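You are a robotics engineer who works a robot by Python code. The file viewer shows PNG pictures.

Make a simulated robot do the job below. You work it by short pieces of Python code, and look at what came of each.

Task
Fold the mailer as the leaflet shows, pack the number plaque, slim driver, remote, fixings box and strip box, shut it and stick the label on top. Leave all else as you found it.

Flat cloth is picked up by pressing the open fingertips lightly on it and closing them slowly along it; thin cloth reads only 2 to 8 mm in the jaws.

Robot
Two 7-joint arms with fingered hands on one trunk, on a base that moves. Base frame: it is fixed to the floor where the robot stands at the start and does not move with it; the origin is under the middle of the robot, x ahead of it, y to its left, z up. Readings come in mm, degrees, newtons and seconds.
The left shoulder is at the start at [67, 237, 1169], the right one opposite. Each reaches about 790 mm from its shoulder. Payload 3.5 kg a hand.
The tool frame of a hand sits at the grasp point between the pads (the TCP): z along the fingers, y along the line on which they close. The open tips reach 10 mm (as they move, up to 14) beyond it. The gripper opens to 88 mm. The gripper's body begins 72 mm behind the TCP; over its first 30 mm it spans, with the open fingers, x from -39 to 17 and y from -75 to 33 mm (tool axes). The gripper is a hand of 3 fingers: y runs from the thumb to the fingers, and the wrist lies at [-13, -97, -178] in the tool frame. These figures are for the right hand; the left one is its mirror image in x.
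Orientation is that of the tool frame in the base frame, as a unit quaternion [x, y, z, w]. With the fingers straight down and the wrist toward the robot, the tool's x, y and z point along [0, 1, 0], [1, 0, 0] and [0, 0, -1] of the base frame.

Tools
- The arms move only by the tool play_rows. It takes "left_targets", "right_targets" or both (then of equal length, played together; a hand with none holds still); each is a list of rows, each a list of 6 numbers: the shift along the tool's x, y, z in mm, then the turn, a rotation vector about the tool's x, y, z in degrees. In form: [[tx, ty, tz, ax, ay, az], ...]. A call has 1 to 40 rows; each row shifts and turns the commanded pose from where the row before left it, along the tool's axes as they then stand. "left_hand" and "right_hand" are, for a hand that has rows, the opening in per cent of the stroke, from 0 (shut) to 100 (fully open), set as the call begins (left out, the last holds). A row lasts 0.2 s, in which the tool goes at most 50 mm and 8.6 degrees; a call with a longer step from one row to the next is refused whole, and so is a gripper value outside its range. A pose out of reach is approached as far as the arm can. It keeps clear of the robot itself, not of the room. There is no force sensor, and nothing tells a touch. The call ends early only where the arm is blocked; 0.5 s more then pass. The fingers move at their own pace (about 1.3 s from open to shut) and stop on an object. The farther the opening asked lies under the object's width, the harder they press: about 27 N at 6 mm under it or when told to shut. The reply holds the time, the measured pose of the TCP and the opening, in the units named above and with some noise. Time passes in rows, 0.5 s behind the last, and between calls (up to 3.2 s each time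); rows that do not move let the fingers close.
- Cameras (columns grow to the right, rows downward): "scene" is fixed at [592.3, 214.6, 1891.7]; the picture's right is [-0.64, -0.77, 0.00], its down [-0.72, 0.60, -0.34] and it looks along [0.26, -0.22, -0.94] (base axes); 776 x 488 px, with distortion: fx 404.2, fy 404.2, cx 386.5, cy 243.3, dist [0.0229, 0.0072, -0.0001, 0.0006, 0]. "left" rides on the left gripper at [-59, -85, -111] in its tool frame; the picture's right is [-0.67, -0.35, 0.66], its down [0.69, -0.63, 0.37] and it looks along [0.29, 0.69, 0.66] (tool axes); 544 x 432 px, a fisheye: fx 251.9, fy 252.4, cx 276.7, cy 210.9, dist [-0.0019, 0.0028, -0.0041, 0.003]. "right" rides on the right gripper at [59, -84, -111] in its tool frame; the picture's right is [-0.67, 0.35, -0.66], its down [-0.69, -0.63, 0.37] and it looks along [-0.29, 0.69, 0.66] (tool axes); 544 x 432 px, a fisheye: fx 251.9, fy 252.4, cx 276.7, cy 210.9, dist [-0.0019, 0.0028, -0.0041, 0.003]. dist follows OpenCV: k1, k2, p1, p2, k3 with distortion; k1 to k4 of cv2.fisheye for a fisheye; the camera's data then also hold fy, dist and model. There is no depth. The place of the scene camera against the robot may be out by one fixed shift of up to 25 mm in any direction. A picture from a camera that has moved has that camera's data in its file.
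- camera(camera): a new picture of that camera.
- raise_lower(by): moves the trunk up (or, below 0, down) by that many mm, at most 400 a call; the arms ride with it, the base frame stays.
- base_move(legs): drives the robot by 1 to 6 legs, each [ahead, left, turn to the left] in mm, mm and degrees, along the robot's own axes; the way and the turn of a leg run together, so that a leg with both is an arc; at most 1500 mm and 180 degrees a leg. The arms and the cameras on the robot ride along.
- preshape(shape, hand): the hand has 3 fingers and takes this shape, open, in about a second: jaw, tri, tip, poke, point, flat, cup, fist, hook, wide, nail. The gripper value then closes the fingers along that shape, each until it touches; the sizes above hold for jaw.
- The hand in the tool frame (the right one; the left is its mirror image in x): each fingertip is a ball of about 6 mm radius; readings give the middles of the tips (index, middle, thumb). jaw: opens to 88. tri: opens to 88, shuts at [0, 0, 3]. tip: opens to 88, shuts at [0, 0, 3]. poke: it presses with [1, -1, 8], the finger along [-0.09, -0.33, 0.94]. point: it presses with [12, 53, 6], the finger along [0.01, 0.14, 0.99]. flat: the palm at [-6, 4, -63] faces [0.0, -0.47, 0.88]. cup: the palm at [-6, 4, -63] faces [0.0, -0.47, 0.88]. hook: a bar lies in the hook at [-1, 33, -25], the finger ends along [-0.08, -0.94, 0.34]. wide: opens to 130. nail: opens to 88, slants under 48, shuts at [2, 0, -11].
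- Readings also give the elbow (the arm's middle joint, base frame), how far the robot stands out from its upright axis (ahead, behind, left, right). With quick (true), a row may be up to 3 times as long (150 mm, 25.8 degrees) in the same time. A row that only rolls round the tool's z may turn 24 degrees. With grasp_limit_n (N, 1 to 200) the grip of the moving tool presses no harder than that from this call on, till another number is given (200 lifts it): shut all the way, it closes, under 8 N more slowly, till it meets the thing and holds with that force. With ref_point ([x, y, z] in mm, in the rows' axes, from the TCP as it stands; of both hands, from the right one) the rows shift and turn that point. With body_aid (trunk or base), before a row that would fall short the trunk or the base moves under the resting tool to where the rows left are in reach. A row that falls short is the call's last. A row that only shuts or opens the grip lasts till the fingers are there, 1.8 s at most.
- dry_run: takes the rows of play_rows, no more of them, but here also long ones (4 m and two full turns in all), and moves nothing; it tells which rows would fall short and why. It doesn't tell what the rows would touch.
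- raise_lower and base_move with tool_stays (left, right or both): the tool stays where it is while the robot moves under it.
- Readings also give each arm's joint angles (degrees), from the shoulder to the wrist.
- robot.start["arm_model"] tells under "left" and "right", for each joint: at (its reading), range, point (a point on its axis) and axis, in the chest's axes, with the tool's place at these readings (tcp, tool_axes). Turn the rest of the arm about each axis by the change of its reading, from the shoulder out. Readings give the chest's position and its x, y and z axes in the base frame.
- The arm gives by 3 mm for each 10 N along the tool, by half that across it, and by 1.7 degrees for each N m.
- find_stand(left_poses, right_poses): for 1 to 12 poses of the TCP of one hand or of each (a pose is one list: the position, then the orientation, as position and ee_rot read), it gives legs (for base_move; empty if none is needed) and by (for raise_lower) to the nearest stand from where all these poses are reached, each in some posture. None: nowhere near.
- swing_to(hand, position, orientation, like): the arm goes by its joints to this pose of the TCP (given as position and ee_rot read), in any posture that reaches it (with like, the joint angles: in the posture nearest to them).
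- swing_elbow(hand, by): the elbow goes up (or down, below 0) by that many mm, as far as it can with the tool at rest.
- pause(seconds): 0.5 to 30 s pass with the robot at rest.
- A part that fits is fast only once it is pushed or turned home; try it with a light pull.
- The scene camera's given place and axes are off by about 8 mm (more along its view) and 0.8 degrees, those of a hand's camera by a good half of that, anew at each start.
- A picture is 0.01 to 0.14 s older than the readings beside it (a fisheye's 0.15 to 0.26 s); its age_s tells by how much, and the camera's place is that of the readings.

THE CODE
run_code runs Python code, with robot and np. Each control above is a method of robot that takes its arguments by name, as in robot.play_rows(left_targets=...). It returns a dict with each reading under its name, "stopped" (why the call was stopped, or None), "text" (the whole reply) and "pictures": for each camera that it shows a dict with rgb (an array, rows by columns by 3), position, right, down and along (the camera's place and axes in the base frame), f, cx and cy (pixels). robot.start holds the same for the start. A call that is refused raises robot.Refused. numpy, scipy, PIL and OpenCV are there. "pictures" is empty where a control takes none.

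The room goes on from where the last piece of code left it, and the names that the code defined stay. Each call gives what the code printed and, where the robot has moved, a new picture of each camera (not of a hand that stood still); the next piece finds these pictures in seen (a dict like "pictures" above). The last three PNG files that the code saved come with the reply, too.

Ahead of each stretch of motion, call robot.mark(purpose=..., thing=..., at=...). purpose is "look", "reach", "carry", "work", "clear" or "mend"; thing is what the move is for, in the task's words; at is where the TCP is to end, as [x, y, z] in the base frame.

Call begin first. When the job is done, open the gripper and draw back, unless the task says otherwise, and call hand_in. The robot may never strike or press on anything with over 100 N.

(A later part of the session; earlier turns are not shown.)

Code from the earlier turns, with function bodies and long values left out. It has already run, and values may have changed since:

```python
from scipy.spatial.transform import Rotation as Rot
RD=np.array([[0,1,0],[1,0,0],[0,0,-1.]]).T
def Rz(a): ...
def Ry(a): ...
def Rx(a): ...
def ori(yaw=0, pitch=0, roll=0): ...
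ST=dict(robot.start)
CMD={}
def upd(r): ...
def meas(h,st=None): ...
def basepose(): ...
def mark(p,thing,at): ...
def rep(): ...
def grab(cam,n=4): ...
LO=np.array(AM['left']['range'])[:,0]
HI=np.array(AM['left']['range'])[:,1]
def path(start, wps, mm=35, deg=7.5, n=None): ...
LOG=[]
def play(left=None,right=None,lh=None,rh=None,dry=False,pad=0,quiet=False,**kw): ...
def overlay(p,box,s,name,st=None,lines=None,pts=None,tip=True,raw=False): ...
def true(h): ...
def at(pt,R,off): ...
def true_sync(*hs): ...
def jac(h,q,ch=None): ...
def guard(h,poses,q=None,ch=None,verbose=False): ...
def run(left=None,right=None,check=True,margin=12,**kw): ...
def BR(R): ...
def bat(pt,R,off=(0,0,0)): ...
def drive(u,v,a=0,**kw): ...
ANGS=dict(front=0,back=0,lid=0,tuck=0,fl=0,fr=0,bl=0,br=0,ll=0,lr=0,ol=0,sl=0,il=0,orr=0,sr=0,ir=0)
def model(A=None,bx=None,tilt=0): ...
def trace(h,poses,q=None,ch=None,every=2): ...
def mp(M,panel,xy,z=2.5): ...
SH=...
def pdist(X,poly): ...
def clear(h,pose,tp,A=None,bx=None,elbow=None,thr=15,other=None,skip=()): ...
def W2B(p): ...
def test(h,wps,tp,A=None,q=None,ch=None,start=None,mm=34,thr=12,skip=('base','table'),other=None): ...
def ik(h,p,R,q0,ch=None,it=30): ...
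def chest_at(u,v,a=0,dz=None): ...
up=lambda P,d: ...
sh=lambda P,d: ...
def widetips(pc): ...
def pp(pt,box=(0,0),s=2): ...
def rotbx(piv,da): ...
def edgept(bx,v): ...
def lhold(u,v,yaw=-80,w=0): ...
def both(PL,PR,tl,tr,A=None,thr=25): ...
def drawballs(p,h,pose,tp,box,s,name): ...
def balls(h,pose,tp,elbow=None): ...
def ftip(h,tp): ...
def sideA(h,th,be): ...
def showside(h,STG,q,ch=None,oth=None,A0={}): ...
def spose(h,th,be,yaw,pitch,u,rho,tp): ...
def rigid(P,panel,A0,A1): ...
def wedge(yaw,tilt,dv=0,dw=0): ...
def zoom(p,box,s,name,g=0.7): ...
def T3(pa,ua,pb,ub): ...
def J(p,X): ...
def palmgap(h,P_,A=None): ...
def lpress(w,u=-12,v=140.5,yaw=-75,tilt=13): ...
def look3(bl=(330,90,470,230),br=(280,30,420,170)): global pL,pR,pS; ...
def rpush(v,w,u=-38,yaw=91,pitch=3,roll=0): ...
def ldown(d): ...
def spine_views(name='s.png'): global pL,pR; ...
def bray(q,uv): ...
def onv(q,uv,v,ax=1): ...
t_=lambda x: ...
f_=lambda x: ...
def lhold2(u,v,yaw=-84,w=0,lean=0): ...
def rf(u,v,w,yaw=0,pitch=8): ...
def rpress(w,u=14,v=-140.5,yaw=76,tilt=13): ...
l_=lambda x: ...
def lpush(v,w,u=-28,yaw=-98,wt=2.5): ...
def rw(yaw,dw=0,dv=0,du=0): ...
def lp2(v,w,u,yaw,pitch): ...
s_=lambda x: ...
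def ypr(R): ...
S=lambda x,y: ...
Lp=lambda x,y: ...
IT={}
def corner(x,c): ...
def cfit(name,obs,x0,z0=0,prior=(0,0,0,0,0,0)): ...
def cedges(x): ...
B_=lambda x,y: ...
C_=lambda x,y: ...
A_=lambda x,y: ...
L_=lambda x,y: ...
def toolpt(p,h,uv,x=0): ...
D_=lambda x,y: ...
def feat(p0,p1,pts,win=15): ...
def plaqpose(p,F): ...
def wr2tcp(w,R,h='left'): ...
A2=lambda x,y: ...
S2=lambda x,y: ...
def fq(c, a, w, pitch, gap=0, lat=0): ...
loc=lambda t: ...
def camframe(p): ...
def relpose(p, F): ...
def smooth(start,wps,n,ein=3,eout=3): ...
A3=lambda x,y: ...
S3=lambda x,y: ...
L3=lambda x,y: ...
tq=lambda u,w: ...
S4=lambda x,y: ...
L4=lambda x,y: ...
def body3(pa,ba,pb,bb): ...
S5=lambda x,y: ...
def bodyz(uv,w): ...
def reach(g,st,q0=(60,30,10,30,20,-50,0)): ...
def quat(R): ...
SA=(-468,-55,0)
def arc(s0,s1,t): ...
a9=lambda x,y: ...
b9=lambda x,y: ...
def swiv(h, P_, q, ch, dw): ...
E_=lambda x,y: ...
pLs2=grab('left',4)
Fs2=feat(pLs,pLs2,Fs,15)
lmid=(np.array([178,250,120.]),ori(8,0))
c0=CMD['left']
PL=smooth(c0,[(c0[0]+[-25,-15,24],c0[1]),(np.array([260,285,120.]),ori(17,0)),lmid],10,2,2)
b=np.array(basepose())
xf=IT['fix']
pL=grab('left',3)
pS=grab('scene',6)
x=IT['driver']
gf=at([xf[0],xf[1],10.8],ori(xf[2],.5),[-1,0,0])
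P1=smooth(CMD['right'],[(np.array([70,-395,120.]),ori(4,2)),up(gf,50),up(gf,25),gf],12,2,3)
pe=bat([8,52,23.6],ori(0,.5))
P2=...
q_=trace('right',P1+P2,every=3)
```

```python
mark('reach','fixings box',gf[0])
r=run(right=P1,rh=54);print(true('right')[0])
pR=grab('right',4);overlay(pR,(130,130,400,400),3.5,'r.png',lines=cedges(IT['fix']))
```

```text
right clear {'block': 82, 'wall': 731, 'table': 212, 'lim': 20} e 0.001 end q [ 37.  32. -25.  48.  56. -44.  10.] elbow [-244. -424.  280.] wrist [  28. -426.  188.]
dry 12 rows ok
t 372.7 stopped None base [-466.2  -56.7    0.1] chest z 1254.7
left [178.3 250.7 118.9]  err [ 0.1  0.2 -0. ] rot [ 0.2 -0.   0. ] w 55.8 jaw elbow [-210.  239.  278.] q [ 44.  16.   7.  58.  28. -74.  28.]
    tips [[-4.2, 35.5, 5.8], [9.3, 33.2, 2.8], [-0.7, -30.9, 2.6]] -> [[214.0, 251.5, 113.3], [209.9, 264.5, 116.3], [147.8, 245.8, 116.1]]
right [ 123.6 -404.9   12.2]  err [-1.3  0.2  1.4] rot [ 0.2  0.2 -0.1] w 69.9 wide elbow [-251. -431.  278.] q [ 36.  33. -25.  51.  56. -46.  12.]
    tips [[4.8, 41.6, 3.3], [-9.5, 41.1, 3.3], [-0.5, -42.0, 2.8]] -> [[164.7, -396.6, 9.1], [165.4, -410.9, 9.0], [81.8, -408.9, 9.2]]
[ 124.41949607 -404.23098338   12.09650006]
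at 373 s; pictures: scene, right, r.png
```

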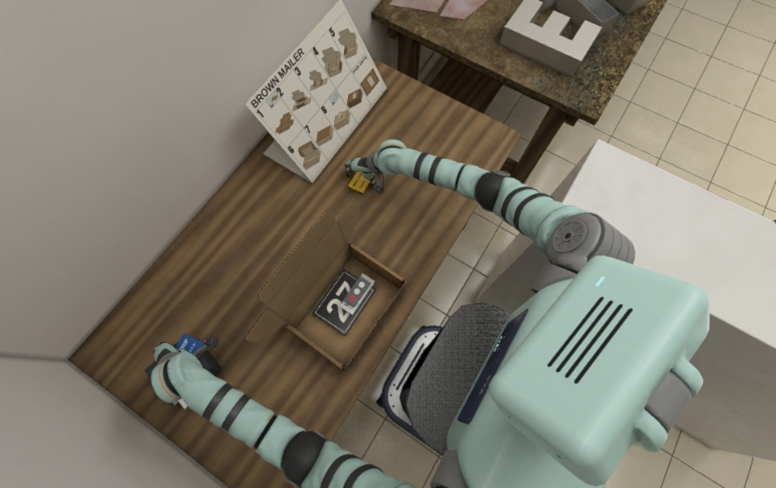

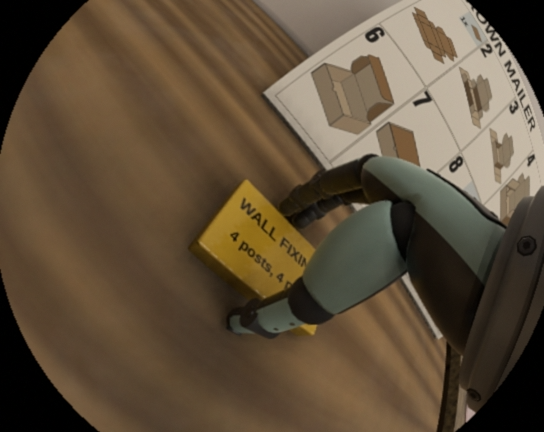

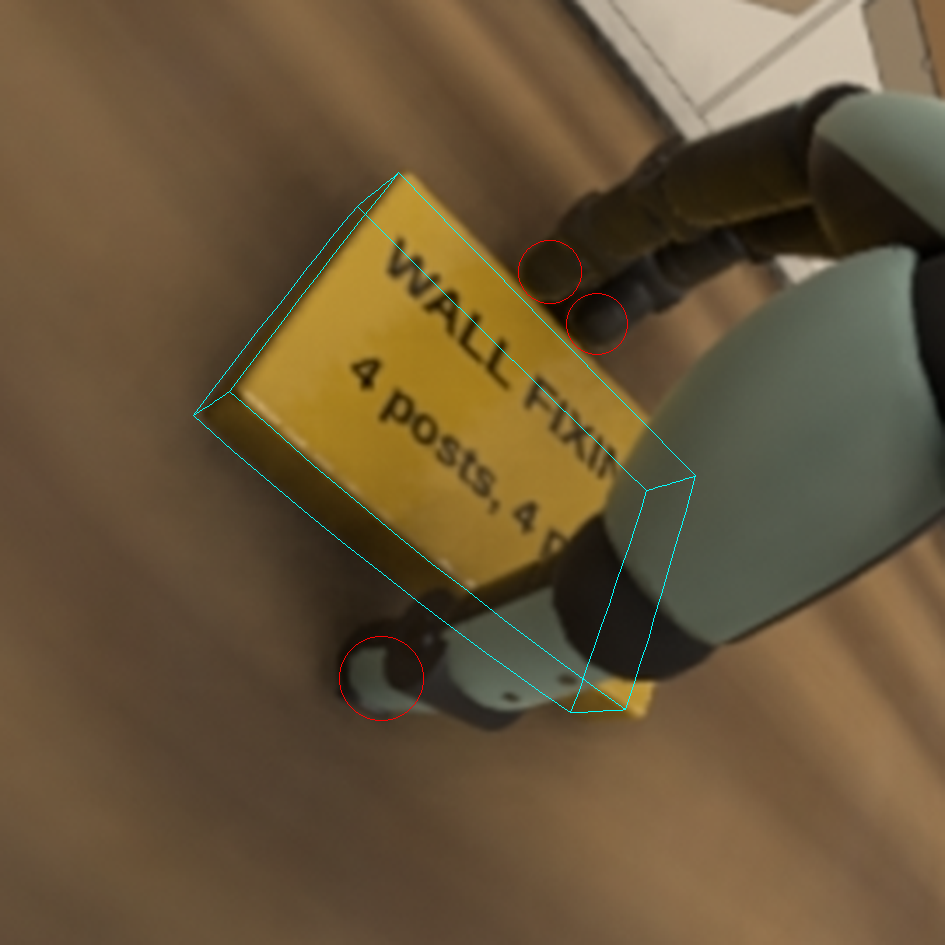

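```python
gf2=sh(gf,[1.5,-2,-.7])
r=play(right=[gf2]*5,rh=0,grasp_limit_n=14)
pRf=grab('right',3)
assert 44<ST['right_gripper_width']<56
pe=bat([9,54,23.8],ori(0,.5))
P2=smooth(gf2,[up(gf2,22),(gf2[0]+[-45,10,65],ori(8,.5)),(np.array([-22,-345,112.]),ori(16,0)),(np.array([-58,-240,122.]),ori(16,0)),(np.array([-60,-60,118.]),ori(2,.5)),(pe[0]+[0,4,70],pe[1]),sh(pe,[0,6,30]),sh(pe,[0,5,5])],24,2,4)+[pe]
print([c_ for c_ in[clear('right',p_,widetips(40),thr=18,skip=('base','table')) for p_ in P2] if c_])
mark('carry','fixings box',pe[0])
r=run(right=P2)
pR=grab('right',4);overlay(pR,(0,0,544,432),2,'r.png');print(true('right')[0])
```

```text
t 374.2 stopped None base [-466.2  -56.7    0.1] chest z 1254.7
left [178.  250.7 119. ]  err [-0.1  0.1  0.1] rot [ 0.2 -0.   0. ] w 55.8 jaw elbow [-210.  239.  278.] q [ 44.  16.   7.  58.  28. -74.  28.]
    tips [[-4.2, 35.5, 5.8], [9.3, 33.2, 2.8], [-0.7, -30.9, 2.6]] -> [[213.8, 251.5, 113.4], [209.7, 264.5, 116.4], [147.6, 245.7, 116.2]]
right [ 125.3 -407.2   10.5]  err [-1.1 -0.1  0.4] rot [ 0.2  0.2 -0.1] w 46.6 wide elbow [-245. -427.  278.] q [ 36.  33. -25.  50.  56. -45.  11.]
    tips [[5.6, 27.8, 3.9], [-9.5, 28.3, 3.3], [0.5, -31.8, 3.0]] -> [[152.5, -399.3, 6.7], [154.3, -414.3, 7.3], [93.6, -409.4, 7.3]]
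max step 36 mm 2.3 deg
[{'middle/lr': 15}]
right clear {'block': 32, 'wall': 379, 'table': 154, 'lim': 19} e 0.001 end q [ 28.  -0. -54.  80.  14. -92.  94.] elbow [-300. -259.  209.] wrist [-153.  -12.  201.]
dry 25 rows ok
t 380.2 stopped None base [-466.2  -56.7    0.1] chest z 1253.7
left [177.9 253.4 119.2]  err [-0.3  2.8  0.3] rot [0. 0. 0.] w 56.1 jaw elbow [-208.  235.  279.] q [ 44.  16.   7.  58.  28. -74.  28.]
    tips [[-5.2, 35.8, 5.2], [9.3, 33.2, 2.8], [-0.1, -28.5, 2.7]] -> [[214.1, 253.2, 114.2], [209.5, 267.2, 116.5], [149.7, 249.4, 116.3]]
right [-54.5  -3.6  25. ]  err [-0.1 -0.2  1.2] rot [0.3 0.3 0.3] w 45.9 wide elbow [-283. -271.  216.] q [ 31.   2. -58.  82.  19. -94.  99.]
    tips [[5.0, 27.8, 3.3], [-9.2, 27.2, 3.0], [0.6, -32.3, 3.5]] -> [[-26.5, 0.5, 21.8], [-27.6, -13.7, 22.0], [-86.7, -1.8, 21.4]]
[-56.10060934  -1.97237088  23.36657357]
at 380 s; pictures: scene, right, r.png
```

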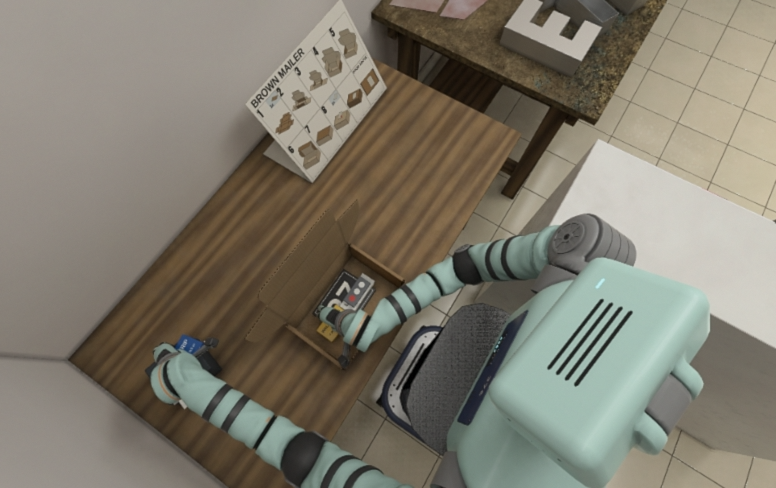

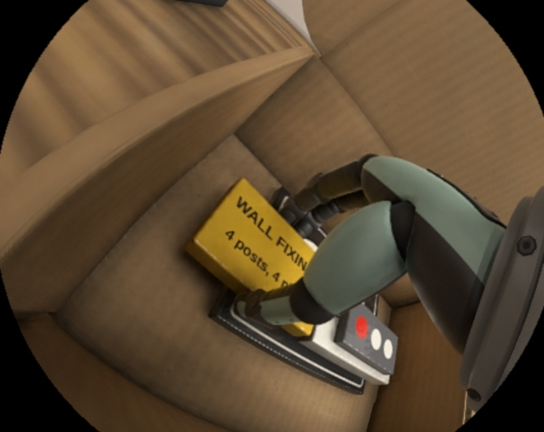

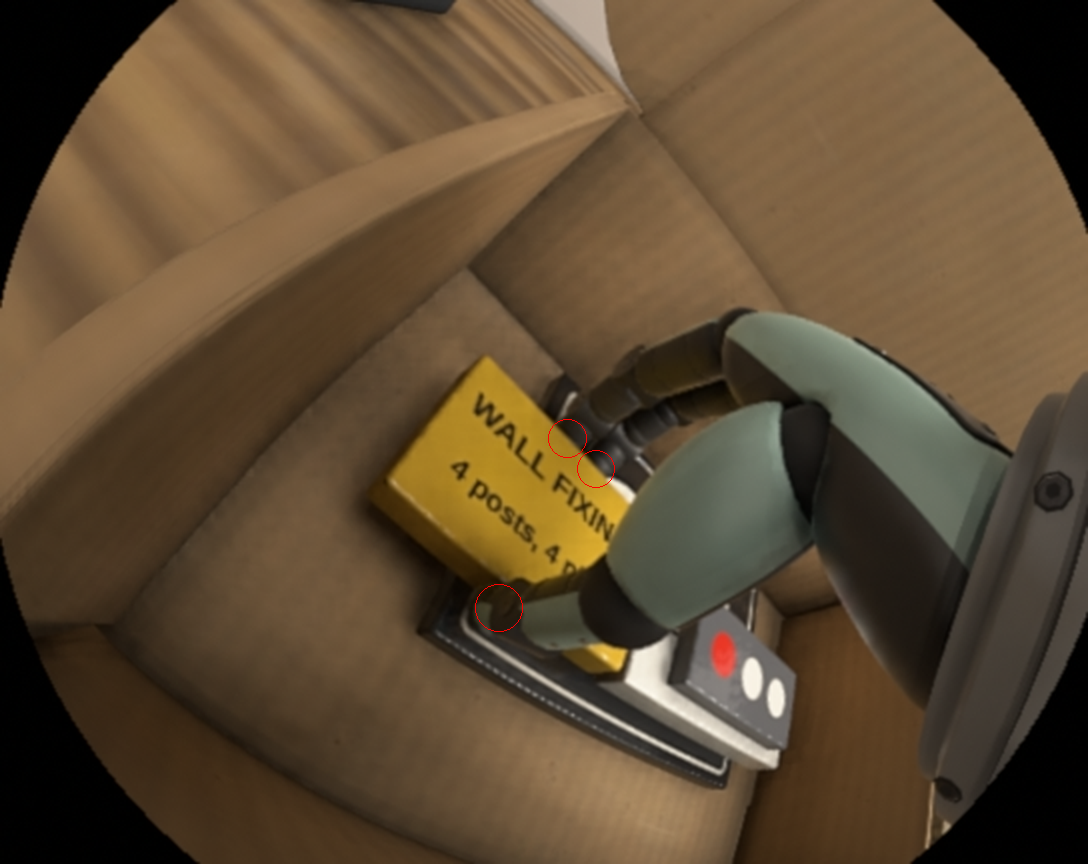

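```python
nom={'left':[-5,9,0],'right':[5,-9,0]};out=[]
for l in LOG:
    for h in('left','right'):
        if l[h+'_shape'] in('wide','jaw'):
            t=np.array(l[h+'_fingertips']);d=t[:,0]-nom[h]
            if np.abs(d).max()>4: out.append((l['clock'],h,l[h+'_gripper_width'],d.round(1).tolist(),t[:,1].tolist(),meas(h,l)[0].round().tolist()))
for o in out: print(o)
print(ANGS)
```

```text
(111.4, 'left', 128.3, [5.0, 0.1, -0.1], [69.1, 67.5, -70.5], [-209.0, 103.0, 72.0])
(111.4, 'right', 126.7, [0.2, -5.3, -1.2], [70.7, 60.3, -70.3], [-168.0, 0.0, 1.0])
(176.3, 'left', 33.2, [-1.5, -3.8, 8.0], [22.8, 33.6, -17.5], [-171.0, 97.0, 45.0])
(186.3, 'left', 18.4, [-1.5, 0.8, 5.2], [12.0, 17.9, -8.2], [-174.0, 120.0, 43.0])
(232.9, 'left', 128.7, [3.4, 12.3, 0.8], [61.4, 81.1, -71.1], [-193.0, -52.0, 13.0])
(232.9, 'right', 38.7, [-0.4, -0.4, 16.0], [23.8, 24.4, -25.9], [-183.0, -113.0, 35.0])
{'front': np.float64(85.98645839792313), 'back': np.float64(86.51465297961037), 'lid': np.float64(2.3851412845962905), 'tuck': 0, 'fl': np.float64(91.57505260947042), 'fr': 95, 'bl': 95, 'br': 95, 'll': -3, 'lr': 0, 'ol': 90, 'sl': 84, 'il': 96, 'orr': 90, 'sr': 90, 'ir': 90}
at 380 s; pictures: none, as the robot has not moved
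```

```python
print(SH)
rep(); look3()
```

```text
{'wide': ([4.7, 70.5, -12.3], [-9.5, 70.5, -10.5], [0, -70.3, -12.3]), 'nail': ([1.3, 27.8, -11.2], [-7.2, -3.4, -40.8], [0.1, -28.5, -12]), 'jaw': ([5, 49, 2], [-9, 50, 3], [0, -50, 1]), 'shut': ([5, 6, 3], [-9, 6, 3], [0, -7, 3]), 'tip': ([0, 6, 3], [-7.2, -3.4, -40.8], [0, -7, 3])}
t 380.2 stopped None base [-466.2  -56.7    0.1] chest z 1253.7
left [177.9 253.4 119.2]  err [-0.3  2.8  0.3] rot [0. 0. 0.] w 56.1 jaw elbow [-208.  235.  279.] q [ 44.  16.   7.  58.  28. -74.  28.]
    tips [[-5.2, 35.8, 5.2], [9.3, 33.2, 2.8], [-0.1, -28.5, 2.7]] -> [[214.1, 253.2, 114.2], [209.5, 267.2, 116.5], [149.7, 249.4, 116.3]]
right [-54.5  -3.6  25. ]  err [-0.1 -0.2  1.2] rot [0.3 0.3 0.3] w 45.9 wide elbow [-283. -271.  216.] q [ 31.   2. -58.  82.  19. -94.  99.]
    tips [[5.0, 27.8, 3.3], [-9.2, 27.2, 3.0], [0.6, -32.3, 3.5]] -> [[-26.5, 0.5, 21.8], [-27.6, -13.7, 22.0], [-86.7, -1.8, 21.4]]
left [[267.5, 320.7, 114.2], [262.3, 334.5, 116.5], [203.3, 314.4, 116.3]]
right [[36.7, 59.0, 21.8], [36.2, 44.8, 22.0], [-23.3, 54.3, 21.4]]
at 380 s; pictures: s.png, l.png, r.png
```

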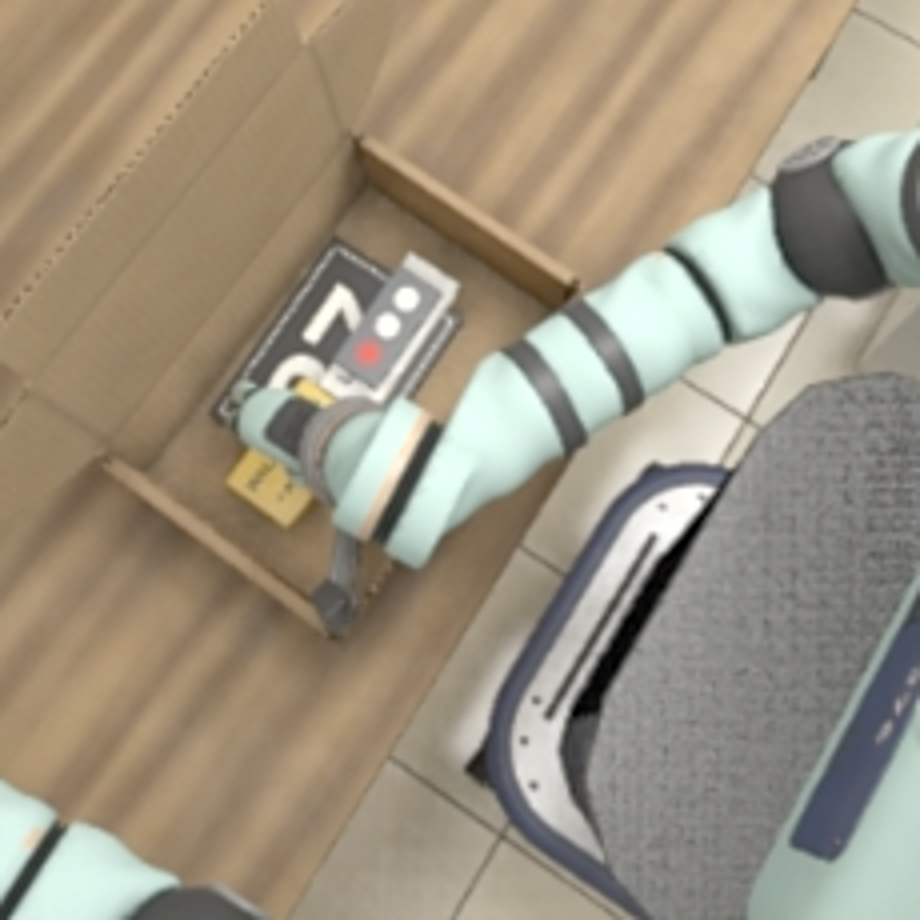

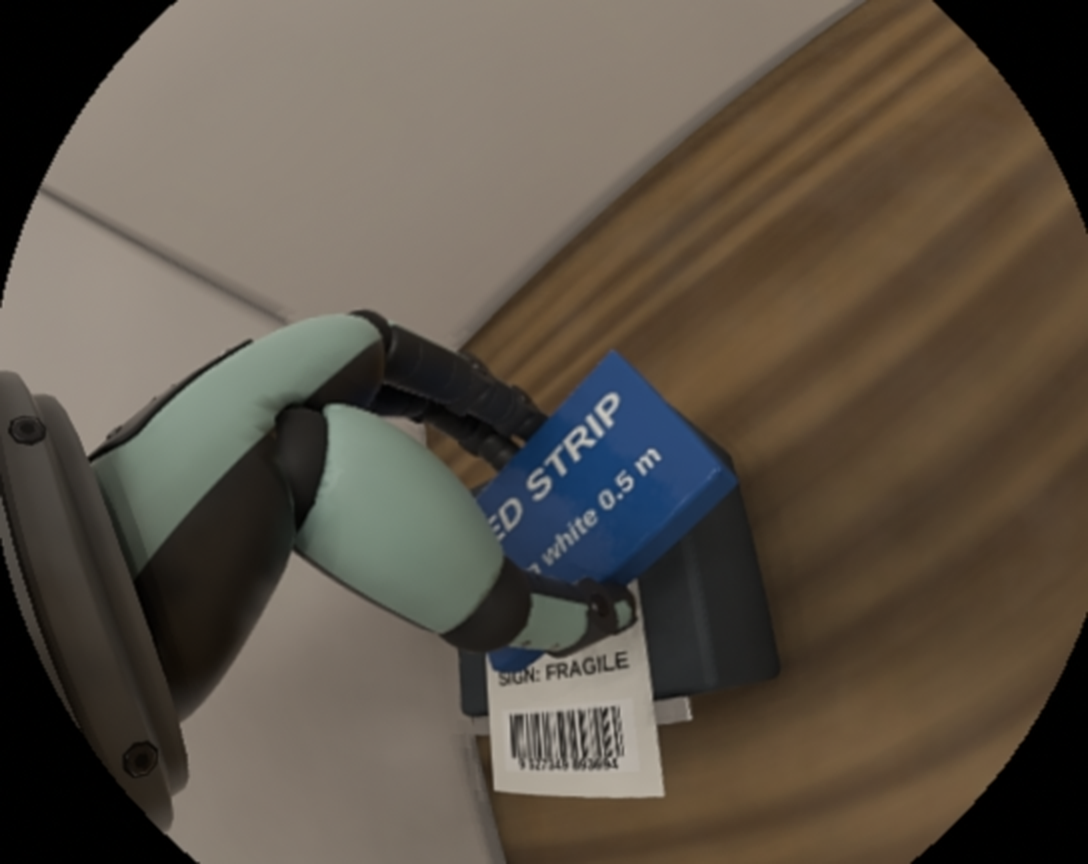

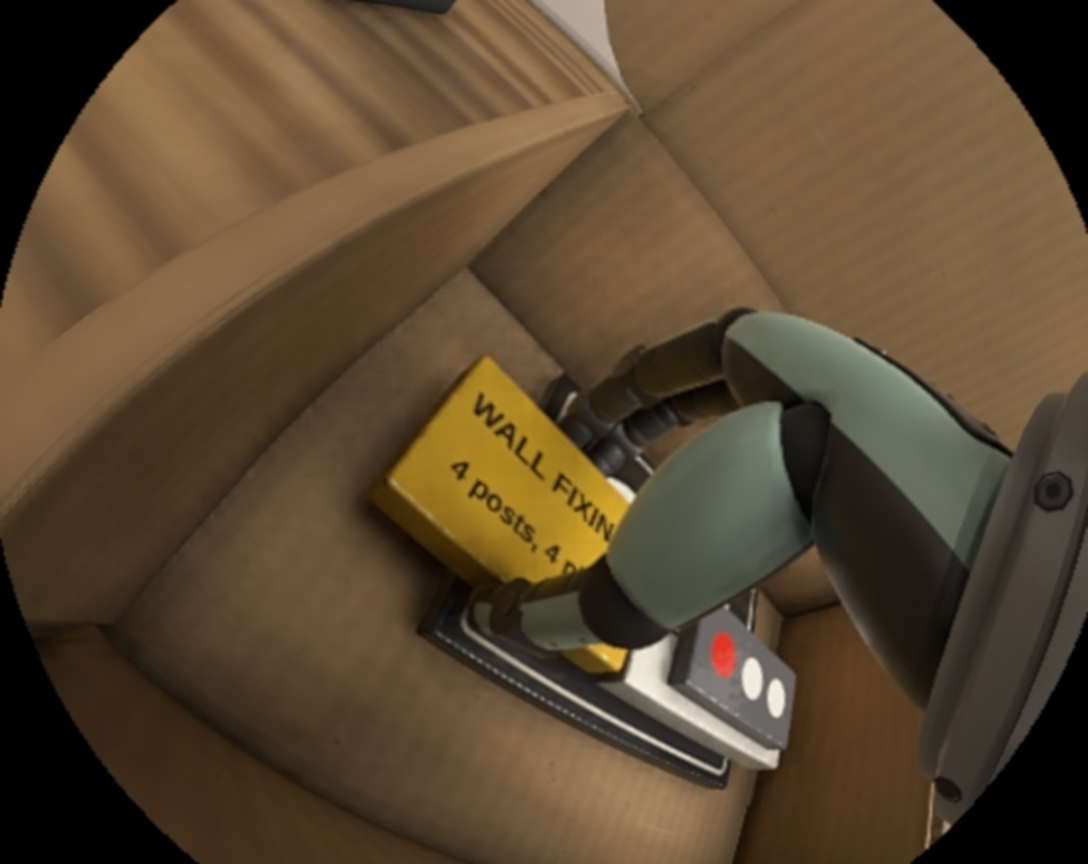

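```python
print(len(LOG), LOG[-1].keys())
for r in LOG:
    for h in('left','right'):
        if h+'_fingertips' not in r: continue
        t=np.array(r[h+'_fingertips']);
        if np.abs(t[:,0]*(1 if h=='right' else -1)-[5,-9,0]).max()>4 and r[h+'_shape'] in('jaw','wide'):
            p,R=meas(h,r);print(r['clock'],h,r[h+'_shape'],r[h+'_gripper_width'],p.round(),ypr(R),t.round().tolist())
print(LO,HI)
```

```text
141 dict_keys(['stopped', 'text', 'clock', 'left_position', 'left_ee_rot', 'left_gripper_width', 'left_shape', 'left_fingertips', 'left_joint angles', 'left_elbow', 'right_position', 'right_ee_rot', 'right_gripper_width', 'right_shape', 'right_fingertips', 'right_joint angles', 'right_elbow', "right joints allow a turn about the tool's z of", 'trunk travel left (down, up)', 'robot x, y, heading', 'stands out', 'chest position', 'chest axes', 'pictures'])
111.4 left wide 128.3 [-209.  103.   72.] [  7.9 -24.2   0.2] [[0.0, 69.0, -11.0], [9.0, 68.0, -9.0], [-0.0, -70.0, -12.0]]
111.4 right wide 126.7 [-168.    0.    1.] [75.1  2.8 -1.3] [[5.0, 71.0, -12.0], [-14.0, 60.0, -8.0], [-1.0, -70.0, -12.0]]
176.3 left wide 33.2 [-171.   97.   45.] [-53.3   3.6  -1.5] [[-6.0, 23.0, 3.0], [5.0, 34.0, 3.0], [8.0, -18.0, 2.0]]
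186.3 left wide 18.4 [-174.  120.   43.] [-77.5   3.   -1.2] [[-6.0, 12.0, 2.0], [10.0, 18.0, 2.0], [5.0, -8.0, 1.0]]
232.9 left wide 128.7 [-193.  -52.   13.] [-91.5   3.5   0.1] [[-2.0, 61.0, -7.0], [21.0, 81.0, -19.0], [1.0, -71.0, -13.0]]
232.9 right wide 38.7 [-183. -113.   35.] [49.7  8.1  7.2] [[5.0, 24.0, 4.0], [-9.0, 24.0, 2.0], [16.0, -26.0, 1.0]]
[ -66.  -23. -147.    2. -164. -164. -172.] [170. 147. 147. 144. 164. 164. 172.]
at 380 s; pictures: none, as the robot has not moved
```

```python
def jawtips(pc):
    y=6+.44*pc;z=3-1.2*(pc/100)**4
    return ([5,y-.5,z],[-9,y,z],[0,-y-.3,z-.3])
def PF(h,A,s,t,n=0):
    sg=1 if h=='left' else -1
    return mp(model(A),'ll' if sg>0 else 'lr',(174.5+s,sg*(122+t)),z=-n)
def sweep_pose(h,th,R,tp,s=62,t=60,n=6,A=None):
    sg=1 if h=='left' else -1;k='ll' if sg>0 else 'lr'
    off=(np.array(tp[0])+tp[1])/2*np.array([-sg,1,1])
    return at(PF(h,{**(A or {}),k:th},s,t,n),BR(R),off)
tpw=widetips(60)
for roll in(45,60,75):
  for yaw in(0,-15):
    R=ori(yaw,0,roll);q=np.array(ST['right_joint angles'])
    P0=sweep_pose('right',0,R,tpw,n=16)
    W=[bat([9,45,70],ori(0,.5)),bat([0,0,135],ori(8,0,5)),bat([-15,-140,160],ori(10,0,roll*.5)),sh(P0,BR(R)@[0,0,-55]),P0]
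    print('roll',roll,'yaw',yaw,W2B(P0[0]).round())
    q,el=test('right',W,tpw,skip=('base',))
    for th in(0,20,45,70,92):
        P_=sweep_pose('right',th,R,tpw);q,e,el,wr=ik('right',*P_,q)
        print('   ',th,clear('right',P_,tpw,{'lr':th},elbow=el,thr=8),q.round(),el.round())
```

```text
roll 45 yaw 0 [  66. -182.  154.]
14 rows {'middle/lr': -1, 'index/lr': 0}
right clear {'block': 30, 'wall': 391, 'table': 154, 'lim': 16} e 0.000 end q [ 10.  41. -16. 107.  73. -53.  53.] elbow [-373. -482.  247.] wrist [-109. -372.  271.]
    0 {'index/lr': 0, 'middle/lr': 1} [  9.  41. -16. 109.  72. -53.  54.] [-382. -484.  246.]
    20 {'index/lr': -1, 'middle/lr': 3} [  5.  41. -15. 113.  70. -53.  55.] [-400. -488.  245.]
    45 {'index/lr': -3, 'middle/lr': 5} [  2.  40. -16. 118.  66. -54.  58.] [-419. -485.  240.]
    70 {'index/lr': -4, 'middle/lr': 6} [ -0.  38. -17. 122.  61. -56.  62.] [-428. -473.  230.]
    92 {'index/lr': -4, 'middle/lr': 6} [ -0.  34. -19. 123.  56. -59.  65.] [-428. -458.  220.]
roll 45 yaw -15 [  67. -171.  154.]
15 rows {'middle/lr': 4, 'index/lr': 0}
right clear {'block': 3, 'wall': 391, 'table': 154, 'lim': 16} e 0.000 end q [  6.  31. -15. 114.  47. -59.  76.] elbow [-395. -443.  215.] wrist [-137. -330.  271.]
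    0 {'index/lr': -4, 'middle/lr': 0} [  4.  31. -14. 116.  47. -59.  76.] [-405. -444.  214.]
    20 {'index/lr': 0, 'middle/lr': 2} [  1.  31. -14. 120.  45. -60.  77.] [-424. -445.  212.]
    45 {'index/lr': -2, 'middle/lr': 4} [ -3.  29. -15. 124.  42. -61.  78.] [-444. -437.  207.]
    70 {'index/lr': -3, 'middle/lr': 5} [ -5.  26. -17. 127.  38. -64.  80.] [-455. -421.  200.]
    92 {'index/lr': -4, 'middle/lr': 6} [ -5.  23. -20. 128.  34. -66.  82.] [-456. -402.  192.]
roll 60 yaw 0 [  66. -183.  154.]
14 rows {'middle/lr': 0, 'index/lr': 0}
right clear {'block': 29, 'wall': 391, 'table': 154, 'lim': 18} e 0.000 end q [  9.  42. -18.  99.  95. -39.  33.] elbow [-382. -489.  250.] wrist [-110. -399.  232.]
    0 {'index/lr': 1, 'middle/lr': 1} [  7.  43. -18. 102.  94. -39.  34.] [-391. -492.  250.]
    20 {'index/lr': 0, 'middle/lr': 2} [  3.  44. -17. 106.  92. -38.  35.] [-409. -497.  251.]
    45 {'index/lr': -2, 'middle/lr': 4} [ -0.  44. -18. 111.  86. -36.  39.] [-428. -497.  250.]
    70 {'index/lr': -2, 'middle/lr': 4} [ -2.  42. -19. 115.  78. -36.  45.] [-438. -489.  243.]
    92 {'index/lr': -2, 'middle/lr': 4} [ -2.  38. -20. 117.  71. -38.  50.] [-440. -475.  231.]
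roll 60 yaw -15 [  67. -171.  154.]
15 rows {'index/lr': 3, 'middle/lr': 6}
right clear {'block': 0, 'wall': 391, 'table': 154, 'lim': 18} e 0.000 end q [  2.  31. -13. 109.  58. -40.  62.] elbow [-418. -444.  212.] wrist [-145. -355.  232.]
    0 {'index/lr': -2, 'middle/lr': 0} [  0.  31. -13. 111.  58. -40.  62.] [-427. -445.  212.]
    20 {'index/lr': 1, 'middle/lr': 1} [ -4.  31. -12. 114.  56. -40.  63.] [-448. -444.  211.]
    45 {'index/lr': -1, 'middle/lr': 3} [ -8.  29. -12. 119.  53. -41.  64.] [-470. -434.  207.]
    70 {'index/lr': -2, 'middle/lr': 4} [-10.  25. -14. 122.  48. -43.  65.] [-484. -415.  200.]
    92 {'index/lr': -2, 'middle/lr': 4} [-11.  20. -16. 123.  44. -45.  66.] [-488. -393.  192.]
roll 75 yaw 0 [  66. -184.  153.]
15 rows {'middle/lr': 6, 'index/lr': -2}
right clear {'block': 14, 'wall': 391, 'table': 154, 'lim': 19} e 0.001 end q [  7.  37. -15.  90. 123. -42.  11.] elbow [-389. -468.  232.] wrist [-110. -414.  187.]
    0 {'index/lr': 1, 'middle/lr': 1} [  5.  37. -15.  93. 123. -41.  11.] [-398. -471.  232.]
    20 {'index/lr': 0, 'middle/lr': 2} [  2.  38. -15.  97. 122. -39.  11.] [-418. -475.  233.]
    45 {'index/lr': 0, 'middle/lr': 2} [ -2.  39. -16. 102. 119. -36.  12.] [-437. -477.  233.]
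    70 {'index/lr': -1, 'middle/lr': 3} [ -4.  39. -19. 106. 114. -32.  14.] [-447. -476.  232.]
    92 {'index/lr': -1, 'middle/lr': 3} [ -3.  38. -22. 108. 107. -27.  17.] [-445. -474.  230.]
roll 75 yaw -15 [  67. -172.  153.]
16 rows {'index/lr': 5, 'middle/lr': 11}
right clear {'block': 6, 'wall': 391, 'table': 154, 'lim': 19} e 0.000 end q [  2.  36. -20. 101.  90. -17.  31.] elbow [-418. -465.  226.] wrist [-150. -370.  187.]
    0 {'index/lr': -2, 'middle/lr': 1} [  0.  37. -20. 103.  89. -17.  32.] [-427. -467.  226.]
    20 {'index/lr': 1, 'middle/lr': 1} [ -3.  37. -19. 107.  86. -16.  34.] [-446. -470.  228.]
    45 {'index/lr': 0, 'middle/lr': 2} [ -7.  36. -19. 111.  78. -16.  39.] [-468. -464.  224.]
    70 {'index/lr': -1, 'middle/lr': 3} [-10.  30. -18. 114.  69. -19.  44.] [-486. -440.  212.]
    92 {'index/lr': -1, 'middle/lr': 3} [-12.  25. -18. 115.  64. -23.  46.] [-494. -413.  200.]
at 380 s; pictures: none, as the robot has not moved
```

```python
print(ST['trunk travel left (down, up)'])
def Rax_(ax,a): return Rot.from_rotvec(np.array(ax,float)/np.linalg.norm(ax)*np.radians(a)).as_matrix()
def chain(h,W,q,start,ch=None,name=''):
    P_=path(start,W);q=np.array(q,float);E=[];Q=[];em=0
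    for p_ in P_:
        q,e,el,wr=ik(h,*p_,q,ch);E.append(el);Q.append(q);em=max(em,e)
    E=np.array(E);Q=np.array(Q)
    blk=np.linalg.norm(np.c_[np.maximum(E[:,0]+405,0),np.maximum(E[:,1]+477,0),np.maximum(E[:,2]-150,0)],axis=1).min()-70
    print('%-10s n%2d q'%(name,len(P_)),q.round(),'el',el.round(),'blk %d wall %d lim %d minq6 %d e %.3f'%(blk,365-E[:,1].max(),np.minimum(Q-LO,HI-Q).min(),np.abs(Q[:,5]).min(),em))
    return q,P_[-1]
def pinch_pose(h,th,phi,pit,s=115,t=55,dl=0):
    sg=1 if h=='left' else -1;k='ll' if sg>0 else 'lr'
    A={k:th,'lid':90-ANGS['back']+phi}
    R=Ry(-phi)@Rz(-sg*(180-th-dl))@Rx(-sg*pit[0] if False else 0)@np.eye(3)
    # tool: y across the flap (thumb outside); z down, leaned by pit toward the crease
    R=Rz(-sg*(180-th-dl))@Rx(sg*pit[0])@RD
    R=Ry(-pit[1])@R
    return at(PF(h,A,s,t,-1.25),BR(R),(0,0,2))
for h in('right','left'):
    sg=1 if h=='left' else -1;print(h);q=ST[h+'_joint angles'];c=CMD[h]
    R=ori(-sg*12,0,-sg*55)
    if h=='right':
        q,c=chain(h,[bat([9,45,70],ori(0,.5)),bat([0,0,135],ori(8,0,5)),bat([-15,-140,160],ori(12,0,28)),sh(sweep_pose(h,0,R,tpw,n=16),BR(R)@[0,0,-55]),sweep_pose(h,0,R,tpw)],q,c,name='to flap')
    else:
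        q,c=chain(h,[((105,250,120),ori(5)),((20,218,122),ori(0)),((-52,150,122),ori(-2)),((-62,30,118),ori(-2)),bat([8,43,37],ori(0,.8))],q,c,name='place')
        q,c=chain(h,[bat([0,40,70],ori(0)),bat([-55,5,50],ori(-10)),bat([-55,5,5],ori(-10))],q,c,name='pin')
        q,c=chain(h,[bat([-45,30,135],ori(-10)),bat([-15,140,160],ori(-12,0,-28)),sh(sweep_pose(h,0,R,tpw,n=16),BR(R)@[0,0,-55]),sweep_pose(h,0,R,tpw)],q,c,name='to flap')
    q,c=chain(h,[sweep_pose(h,t,R,tpw) for t in(30,60,92)],q,c,name='sweep')
    if h=='right':
        q,c=chain(h,[bat([-50,-150,170],ori(20,0,30)),bat([-55,-20,135],ori(30)),bat([-55,0,5],ori(30))],q,c,name='pin')
        RB=Ry(-100)@ori(90)
        q,c=chain(h,[bat([-45,0,135],Ry(-20)@ori(50)),bat([84,0,245],RB)],q,c,name='B');print(ypr(RB),RB.round(2))
        q,c=chain(h,[bat([-10,-60,235],Ry(-70)@ori(95))],q,c,name='Bout')
    else:
        q,c=chain(h,[bat([0,190,260],ori(-12,0,-30)),bat([60,60,365],ori(-10)),bat([65,0,322],ori(-5))],q,c,name='A')
        q,c=chain(h,[bat([20,0,315],ori(-5)),bat([-5,0,258],ori(-5))],q,c,name='A fold')
    for dl in(0,25):
      for pit in((30,0),(50,0)):
        q2,c2=chain(h,[pinch_pose(h,47,0,pit,dl=dl)],q,c,name='pinch %d %d'%(dl,pit[0]));
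        q2,c2=chain(h,[pinch_pose(h,92,0,pit)],q2,c2,name=' 92')
        q2,c2=chain(h,[pinch_pose(h,92,50,(pit[0],25))],q2,c2,name=' tilt')
    print(c2[1].round(2))
```

```text
[-329.0, 125.0]
right
to flap    n14 q [ 13.  45. -19.  95. 109. -52.  22.] el [-361. -499.  266.] blk 33 wall 638 lim 18 minq6 51 e 0.001
sweep      n 3 q [  5.  46. -23. 112.  90. -43.  37.] el [-401. -502.  257.] blk 37 wall 866 lim 31 minq6 43 e 0.000
pin        n12 q [ 25.  22. -65. 101.  23. -74.  71.] el [-308. -376.  214.] blk 49 wall 740 lim 13 minq6 46 e 0.000
B          n16 q [ 57.  37. -92. 107. -38. -72.  43.] el [-187. -412.  343.] blk 85 wall 752 lim 20 minq6 71 e 0.000
[  90.    0. -100.] [[ 0.17 -0.    0.98]
 [ 0.    1.    0.  ]
 [-0.98  0.    0.17]]
Bout       n 5 q [ 58.  54. -91. 138.  -2. -73.  32.] el [-211. -482.  388.] blk 226 wall 794 lim 5 minq6 71 e 0.000
pinch 0 30 n 8 q [ 103.   58. -133.   97.   -5.   44.    7.] el [-182. -452.  575.] blk 265 wall 816 lim 6 minq6 1 e 0.001
 92        n 6 q [  91.   65. -112.  123.   27.  -24.   37.] el [-199. -487.  536.] blk 367 wall 823 lim 14 minq6 1 e 0.000
 tilt      n 4 q [ 47.  60. -97. 128. -20. -55.  47.] el [-259. -517.  369.] blk 193 wall 869 lim 13 minq6 34 e 0.001
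pinch 0 50 n 7 q [ 63.  72. -84. 103. -35.  40.  13.] el [-251. -538.  463.] blk 260 wall 868 lim 7 minq6 6 e 0.000
 92        n 6 q [  79.   65. -108.  130.   -1.  -46.   54.] el [-206. -500.  492.] blk 279 wall 864 lim 14 minq6 1 e 0.001
 tilt      n 4 q [  48.   53. -109.  121.  -39.  -76.   60.] el [-247. -494.  345.] blk 181 wall 858 lim 13 minq6 55 e 0.000
pinch 25 30 n 6 q [ 104.   64. -132.  111.   22.   15.   11.] el [-200. -473.  581.] blk 263 wall 838 lim 6 minq6 1 e 0.000
 92        n 3 q [  85.   66. -105.  123.   36.  -26.   27.] el [-205. -497.  520.] blk 350 wall 847 lim 20 minq6 1 e 0.000
 tilt      n 4 q [ 41.  60. -89. 129. -19. -52.  40.] el [-280. -524.  354.] blk 169 wall 877 lim 13 minq6 35 e 0.000
pinch 25 50 n 4 q [ 68.  76. -94. 119. -17.  -1.  29.] el [-260. -544.  483.] blk 261 wall 874 lim 7 minq6 0 e 0.000
 92        n 3 q [ 71.  66. -99. 130.   4. -45.  44.] el [-219. -512.  469.] blk 299 wall 877 lim 14 minq6 15 e 0.000
 tilt      n 4 q [ 40.  55. -99. 121. -43. -68.  53.] el [-278. -507.  328.] blk 149 wall 871 lim 13 minq6 52 e 0.000
[[-0.26  0.07  0.96]
 [ 0.03  1.   -0.06]
 [-0.97  0.01 -0.26]]
left
place      n14 q [  5.  -7. -27.  98.   1. -81.  49.] el [-407.  134.  178.] blk 532 wall 125 lim 13 minq6 80 e 0.000
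pin        n 5 q [ -2.  -3. -37.  99.   0. -75.  47.] el [-445.  151.  173.] blk 529 wall 213 lim 13 minq6 75 e 0.000
to flap    n14 q [  22.   -1.   32.   89.   92. -117.   31.] el [-314.  185.  198.] blk 514 wall 146 lim 10 minq6 81 e 0.000
sweep      n 3 q [  10.  -12.   26.  108.   90. -119.   35.] el [-381.  135.  182.] blk 543 wall 186 lim 11 minq6 119 e 0.000
A          n11 q [  54.    5.  -28.  106.   74. -151.  104.] el [-186.  153.  302.] blk 562 wall 138 lim 4 minq6 123 e 0.000
A fold     n 4 q [  43.    9.  -41.  120.   72. -152.  114.] el [-224.  185.  257.] blk 598 wall 180 lim 0 minq6 151 e 0.001
pinch 0 30 n18 q [ 44.  50. -38.  91. 133. -91. -84.] el [-237.  377.  347.] blk 659 wall -23 lim 17 minq6 63 e 0.000
 92        n 6 q [ 36.  51. -41. 119.  77. -64. -23.] el [-269.  389.  325.] blk 824 wall -29 lim 25 minq6 63 e 0.000
 tilt      n 4 q [  2.  44. -40. 125.  26. -36. -41.] el [-421.  380.  243.] blk 791 wall -28 lim 17 minq6 35 e 0.000
pinch 0 50 n18 q [  43.   62.  -52.   97.  144.  -61. -123.] el [-265.  418.  382.] blk 659 wall -63 lim 14 minq6 5 e 0.000
 92        n 6 q [ 31.  56. -49. 126.  41. -46. -18.] el [-295.  409.  327.] blk 840 wall -68 lim 17 minq6 19 e 0.001
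 tilt      n 4 q [ -7.  38. -39. 119. -18. -12. -33.] el [-468.  358.  226.] blk 768 wall -41 lim 16 minq6 11 e 0.000
pinch 25 30 n15 q [ 39.  56. -39. 106. 111. -66. -64.] el [-267.  405.  352.] blk 659 wall -40 lim 17 minq6 60 e 0.000
 92        n 3 q [ 38.  54. -44. 119.  76. -61. -22.] el [-264.  395.  340.] blk 833 wall -40 lim 25 minq6 58 e 0.000
 tilt      n 4 q [  4.  46. -42. 125.  22. -35. -35.] el [-412.  387.  250.] blk 800 wall -35 lim 17 minq6 34 e 0.000
pinch 25 50 n15 q [  83.   72. -112.  114.   53.   11.  -44.] el [-229.  411.  515.] blk 658 wall -67 lim 13 minq6 4 e 0.001
 92        n 3 q [ 33.  58. -51. 126.  39. -45. -15.] el [-290.  412.  337.] blk 845 wall -69 lim 17 minq6 14 e 0.000
 tilt      n 4 q [ -6.  39. -40. 119. -23. -12. -27.] el [-465.  361.  228.] blk 771 wall -44 lim 16 minq6 12 e 0.000
[[ 0.26 -0.01  0.97]
 [ 0.01 -1.   -0.01]
 [ 0.97  0.01 -0.26]]
at 380 s; pictures: none, as the robot has not moved
```

```python
def nullscan(h,P_,q,ch=None,step=3,n=70):
    q,e,el,_=ik(h,*P_,q,ch,it=100);out=[]
    for sg in(-1,1):
        q1=q.copy();prev=None
        for i in range(n):
            J=jac(h,q1,ch)[3];nv=np.linalg.svd(J)[2][-1]
            if prev is None: nv=nv*sg*np.sign(nv[np.argmax(abs(nv))])
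            elif nv@prev<0: nv=-nv
            prev=nv;q2,e,el,_=ik(h,*P_,np.clip(q1+step*nv,LO,HI),ch)
            if e>.005 or np.minimum(q2-LO,HI-q2).min()<3: break
            q1=q2;out.append((sg*(i+1),q1.copy(),np.ravel(el)))
    out.sort(key=lambda z:z[0])
    for k,q1,el in out[::max(1,len(out)//9)]: print('   ',q1.round(),el.round())
h='left';sg=1
R=ori(-12,0,-55)
for nm,P_,q in(('sweep0',sweep_pose(h,0,R,tpw),[22,-1,32,89,92,-117,31]),('A',bat([65,0,322],ori(-5)),[54,5,-28,106,74,-151,104]),('A yaw-40',bat([65,0,322],ori(-40,20)),[54,5,-28,106,74,-151,104]),('pinch47',pinch_pose(h,47,0,(30,0),dl=15),[44,50,-38,91,133,-91,-84]),('pinch92',pinch_pose(h,92,0,(30,0)),[36,51,-41,119,77,-64,-23]),('tilt',pinch_pose(h,92,50,(30,25)),[2,44,-40,125,26,-36,-41]),('B',bat([84,0,245],Ry(-100)@ori(-90)),[57,37,-92,107,38,-72,-43])):
    print(nm);nullscan(h,P_,q)
```

```text
sweep0
    [  54.  -20.   85.   90.   72. -152.   23.] [-228.   76.  281.]
    [  41.  -17.   66.   90.   81. -144.   29.] [-259.   99.  244.]
    [  30.  -10.   47.   90.   87. -131.   31.] [-290.  138.  214.]
    [  21.    1.   28.   89.   93. -113.   31.] [-319.  197.  196.]
    [ 17.  14.  13.  89.  98. -96.  29.] [-337.  258.  198.]
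    [ 15.  27.  -1.  89. 104. -79.  26.] [-343.  317.  219.]
    [ 17.  40. -16.  89. 111. -62.  21.] [-338.  366.  253.]
    [ 22.  51. -30.  89. 121. -48.  13.] [-324.  401.  294.]
    [ 29.  59. -45.  90. 134. -37.   3.] [-306.  419.  333.]
    [ 37.  63. -58.  90. 150. -30. -11.] [-289.  426.  364.]
A
    [  45.  -20.  -11.  106.   38. -146.   70.] [-251.   50.  274.]
    [  48.   -9.  -18.  106.   57. -152.   88.] [-222.   96.  277.]
    [  55.    6.  -30.  106.   75. -150.  105.] [-181.  160.  307.]
    [  65.   21.  -44.  107.   83. -134.  112.] [-148.  215.  369.]
    [  78.   32.  -60.  108.   86. -115.  114.] [-131.  245.  445.]
    [ 93.  38. -77. 108.  87. -97. 116.] [-131.  249.  523.]
    [108.  39. -95. 108.  88. -79. 116.] [-143.  232.  595.]
    [ 123.   35. -113.  108.   88.  -60.  117.] [-167.  195.  657.]
    [ 137.   27. -129.  107.   89.  -41.  118.] [-201.  140.  702.]
A yaw-40
    [  32.  -20.   -3.  117.   48. -116.   16.] [-291.   65.  238.]
    [  35.   -1.  -14.  117.   56. -109.   32.] [-255.  154.  234.]
    [ 42.  18. -27. 118.  60. -96.  45.] [-219.  238.  269.]
    [ 53.  35. -42. 119.  61. -80.  57.] [-187.  302.  342.]
    [ 67.  46. -59. 119.  57. -66.  68.] [-169.  329.  419.]
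    [ 82.  52. -77. 120.  52. -55.  80.] [-161.  331.  492.]
    [ 97.  53. -95. 120.  43. -45.  94.] [-161.  316.  555.]
    [ 110.   50. -110.  119.   32.  -39.  112.] [-165.  288.  608.]
    [ 121.   45. -123.  119.   18.  -35.  132.] [-173.  253.  649.]
    [ 129.   39. -134.  119.    4.  -34.  154.] [-184.  213.  680.]
pinch47
    [  30.    3.   15.  100.  121. -159.  -38.] [-273.  194.  220.]
    [  29.   12.    7.  100.  115. -141.  -48.] [-276.  234.  223.]
    [  28.   22.   -3.   99.  114. -123.  -55.] [-277.  283.  237.]
    [  30.   34.  -13.  100.  114. -106.  -61.] [-274.  330.  264.]
    [ 34.  45. -25. 100. 117. -90. -67.] [-267.  369.  303.]
    [ 41.  55. -40. 100. 121. -74. -75.] [-256.  398.  354.]
    [ 50.  62. -55. 101. 127. -62. -82.] [-244.  410.  399.]
    [ 60.  66. -70. 101. 134. -52. -90.] [-233.  411.  440.]
    [ 71.  68. -85. 101. 143. -44. -99.] [-221.  406.  475.]
    [  81.   67.  -99.  101.  154.  -38. -110.] [-211.  395.  506.]
pinch92
    [  22.  -19.   15.  118.   72. -138.  -45.] [-331.   84.  210.]
    [  19.    3.   -1.  118.   78. -119.  -36.] [-329.  194.  192.]
    [ 22.  25. -16. 118.  79. -96. -31.] [-310.  298.  224.]
    [ 30.  45. -33. 119.  78. -73. -25.] [-282.  371.  292.]
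    [ 46.  59. -55. 119.  74. -51. -19.] [-249.  406.  379.]
    [ 64.  65. -78. 120.  66. -35. -10.] [-225.  406.  449.]
    [ 81.  66. -99. 120.  52. -24.   6.] [-205.  390.  503.]
    [  92.   63. -113.  120.   31.  -17.   28.] [-193.  370.  540.]
    [ 100.   60. -122.  119.    9.  -15.   53.] [-185.  352.  563.]
    [ 105.   57. -130.  119.  -13.  -16.   79.] [-178.  332.  583.]
tilt
    [ -17.  -19.    2.  124.   63.  -85. -106.] [-506.   86.  194.]
    [-15.   4. -11. 124.  58. -65. -92.] [-512.  199.  179.]
    [-10.  24. -23. 125.  49. -49. -74.] [-483.  298.  195.]
    [ -2.  39. -35. 125.  33. -38. -51.] [-440.  362.  228.]
    [  8.  50. -48. 126.  14. -34. -24.] [-393.  400.  266.]
    [ 19.  57. -62. 126.  -3. -35.   2.] [-349.  417.  301.]
    [ 34.  61. -79. 126. -16. -40.  26.] [-302.  421.  340.]
    [ 51.  61. -98. 127. -24. -48.  47.] [-252.  409.  382.]
    [  68.   56. -119.  126.  -26.  -60.   67.] [-202.  377.  424.]
    [  83.   46. -137.  125.  -23.  -74.   87.] [-156.  319.  463.]
B
    [   2.   -7.  -20.  104.   70.  -26. -157.] [-422.  137.  176.]
    [   7.    5.  -30.  105.   46.  -11. -128.] [-392.  198.  175.]
    [ 10.  10. -34. 105.  16.  -8. -95.] [-378.  219.  180.]
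    [ 12.  13. -37. 105. -14.  -8. -62.] [-367.  233.  184.]
    [ 15.  17. -41. 105. -42. -12. -28.] [-350.  252.  193.]
    [ 26.  28. -55. 106. -58. -28.   8.] [-298.  292.  228.]
    [ 44.  36. -77. 106. -51. -51.  31.] [-227.  313.  295.]
    [  65.   37. -100.  106.  -38.  -73.   51.] [-168.  292.  370.]
    [  83.   30. -121.  106.  -21.  -94.   72.] [-131.  236.  438.]
    [  97.   17. -139.  105.    1. -113.   95.] [-122.  158.  488.]
at 380 s; pictures: none, as the robot has not moved
```

```python
def Fpose(h,p,R,tp):
    off=(np.array(tp[0])+tp[1])/2*np.array([-1 if h=='left' else 1,1,1]);return bat(p,R,off)
RS=ori(10,0,55)
tpw=widetips(60)
R1=[sh(CMD['right'],[0,0,-1])]*3+smooth(sh(CMD['right'],[0,0,-1]),[bat([9,54,50],ori(0,.5)),bat([3,35,105],ori(3))],4,ein=2,eout=0)
P0=sweep_pose('right',0,RS,tpw,s=64,t=60,n=18)
print(W2B(P0[0]).round(),W2B(PF('right',{},64,60,18)).round())
R2=smooth(R1[-1],[bat([-3,-20,140],ori(8,0,8)),Fpose('right',[42,-140,165],ori(10,0,30),tpw),Fpose('right',[72,-222,180],ori(10,0,50),tpw),Fpose('right',[112,-222,176],RS,tpw),P0],15,ein=0,eout=3)
L2=smooth(CMD['left'],[((105,250,121),ori(5)),((20,216,124),ori(0)),((-48,150,126),ori(-2)),bat([0,75,124],ori(0,.8)),bat([6,45,95],ori(0,.8))],15,ein=3,eout=3)
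def sweepcheck(h,P_,tp,A=None,thr=16,q=None,skip=('base','table')):
    q=np.array(ST[h+'_joint angles'] if q is None else q)
    for i,p_ in enumerate(P_):
        q,e,el,wr=ik(h,*p_,q);c=clear(h,p_,tp,A[i] if isinstance(A,list) else A,elbow=el,thr=thr,skip=skip)
        if c: print('  ',h,i,W2B(p_[0]).round(),c)
    return q
sweepcheck('right',R1+R2,tpw);guard('right',R1+R2)
sweepcheck('left',L2,jawtips(62));guard('left',L2)
both([CMD['left']]*len(R1)+L2,R1+R2,jawtips(62),tpw)
# strip corners against the mailer
M=model()
def stripclear(P_):
    X=np.array([P_[0]+P_[1]@[x,3+y,z] for x in np.linspace(-43,43,9) for y in np.linspace(-28,28,5) for z in(0,10)])
    return {k:int(pdist(X,v).min()) for k,v in M.items() if k[0]!='T' and pdist(X,v).min()<25}
for i,p_ in enumerate(L2): print(i,W2B(p_[0]).round(),stripclear(p_))
```

```text
max step 30 mm 1.5 deg
[  69. -190.  156.] [ 113. -182.  153.]
max step 34 mm 6.1 deg
max step 39 mm 2.0 deg
   right 0 [ 9. 54. 23.] {'middle/back': 16}
   right 1 [ 9. 54. 23.] {'middle/back': 16}
   right 2 [ 9. 54. 23.] {'middle/back': 16}
   right 17 [  47. -231.  182.] {'index/lr': 10}
   right 19 [  69. -216.  169.] {'index/lr': 13}
   right 20 [  69. -200.  161.] {'index/lr': 12, 'middle/lr': 14}
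   right 21 [  69. -190.  156.] {'index/lr': 12, 'middle/lr': 14}
right clear {'block': 29, 'wall': 385, 'table': 154, 'lim': 19} e 0.001 end q [ 14.  42. -16.  94. 105. -54.  26.] elbow [-357. -487.  256.] wrist [ -79. -415.  248.]
left clear {'block': 521, 'wall': 119, 'table': 156, 'lim': 11} e 0.001 end q [  5. -11. -25. 107.   5. -94.  48.] elbow [-406.  116.  181.] wrist [-157.    4.  271.]
hands (134, 5, 'forearm', 'cam')
0 [222. 316. 119.] {}
1 [204. 316. 120.] {}
2 [177. 314. 120.] {}
3 [142. 311. 122.] {}
4 [108. 296. 123.] {}
5 [ 76. 277. 124.] {}
6 [ 46. 255. 125.] {}
7 [ 19. 227. 126.] {}
8 [  8. 197. 126.] {}
9 [  3. 161. 126.] {}
10 [  0. 122. 125.] {}
11 [ -0.  85. 124.] {'ol': 24, 'il': 23}
12 [  1.  63. 118.] {}
13 [  4.  51. 103.] {}
14 [ 6. 45. 95.] {}
at 380 s; pictures: none, as the robot has not moved
```

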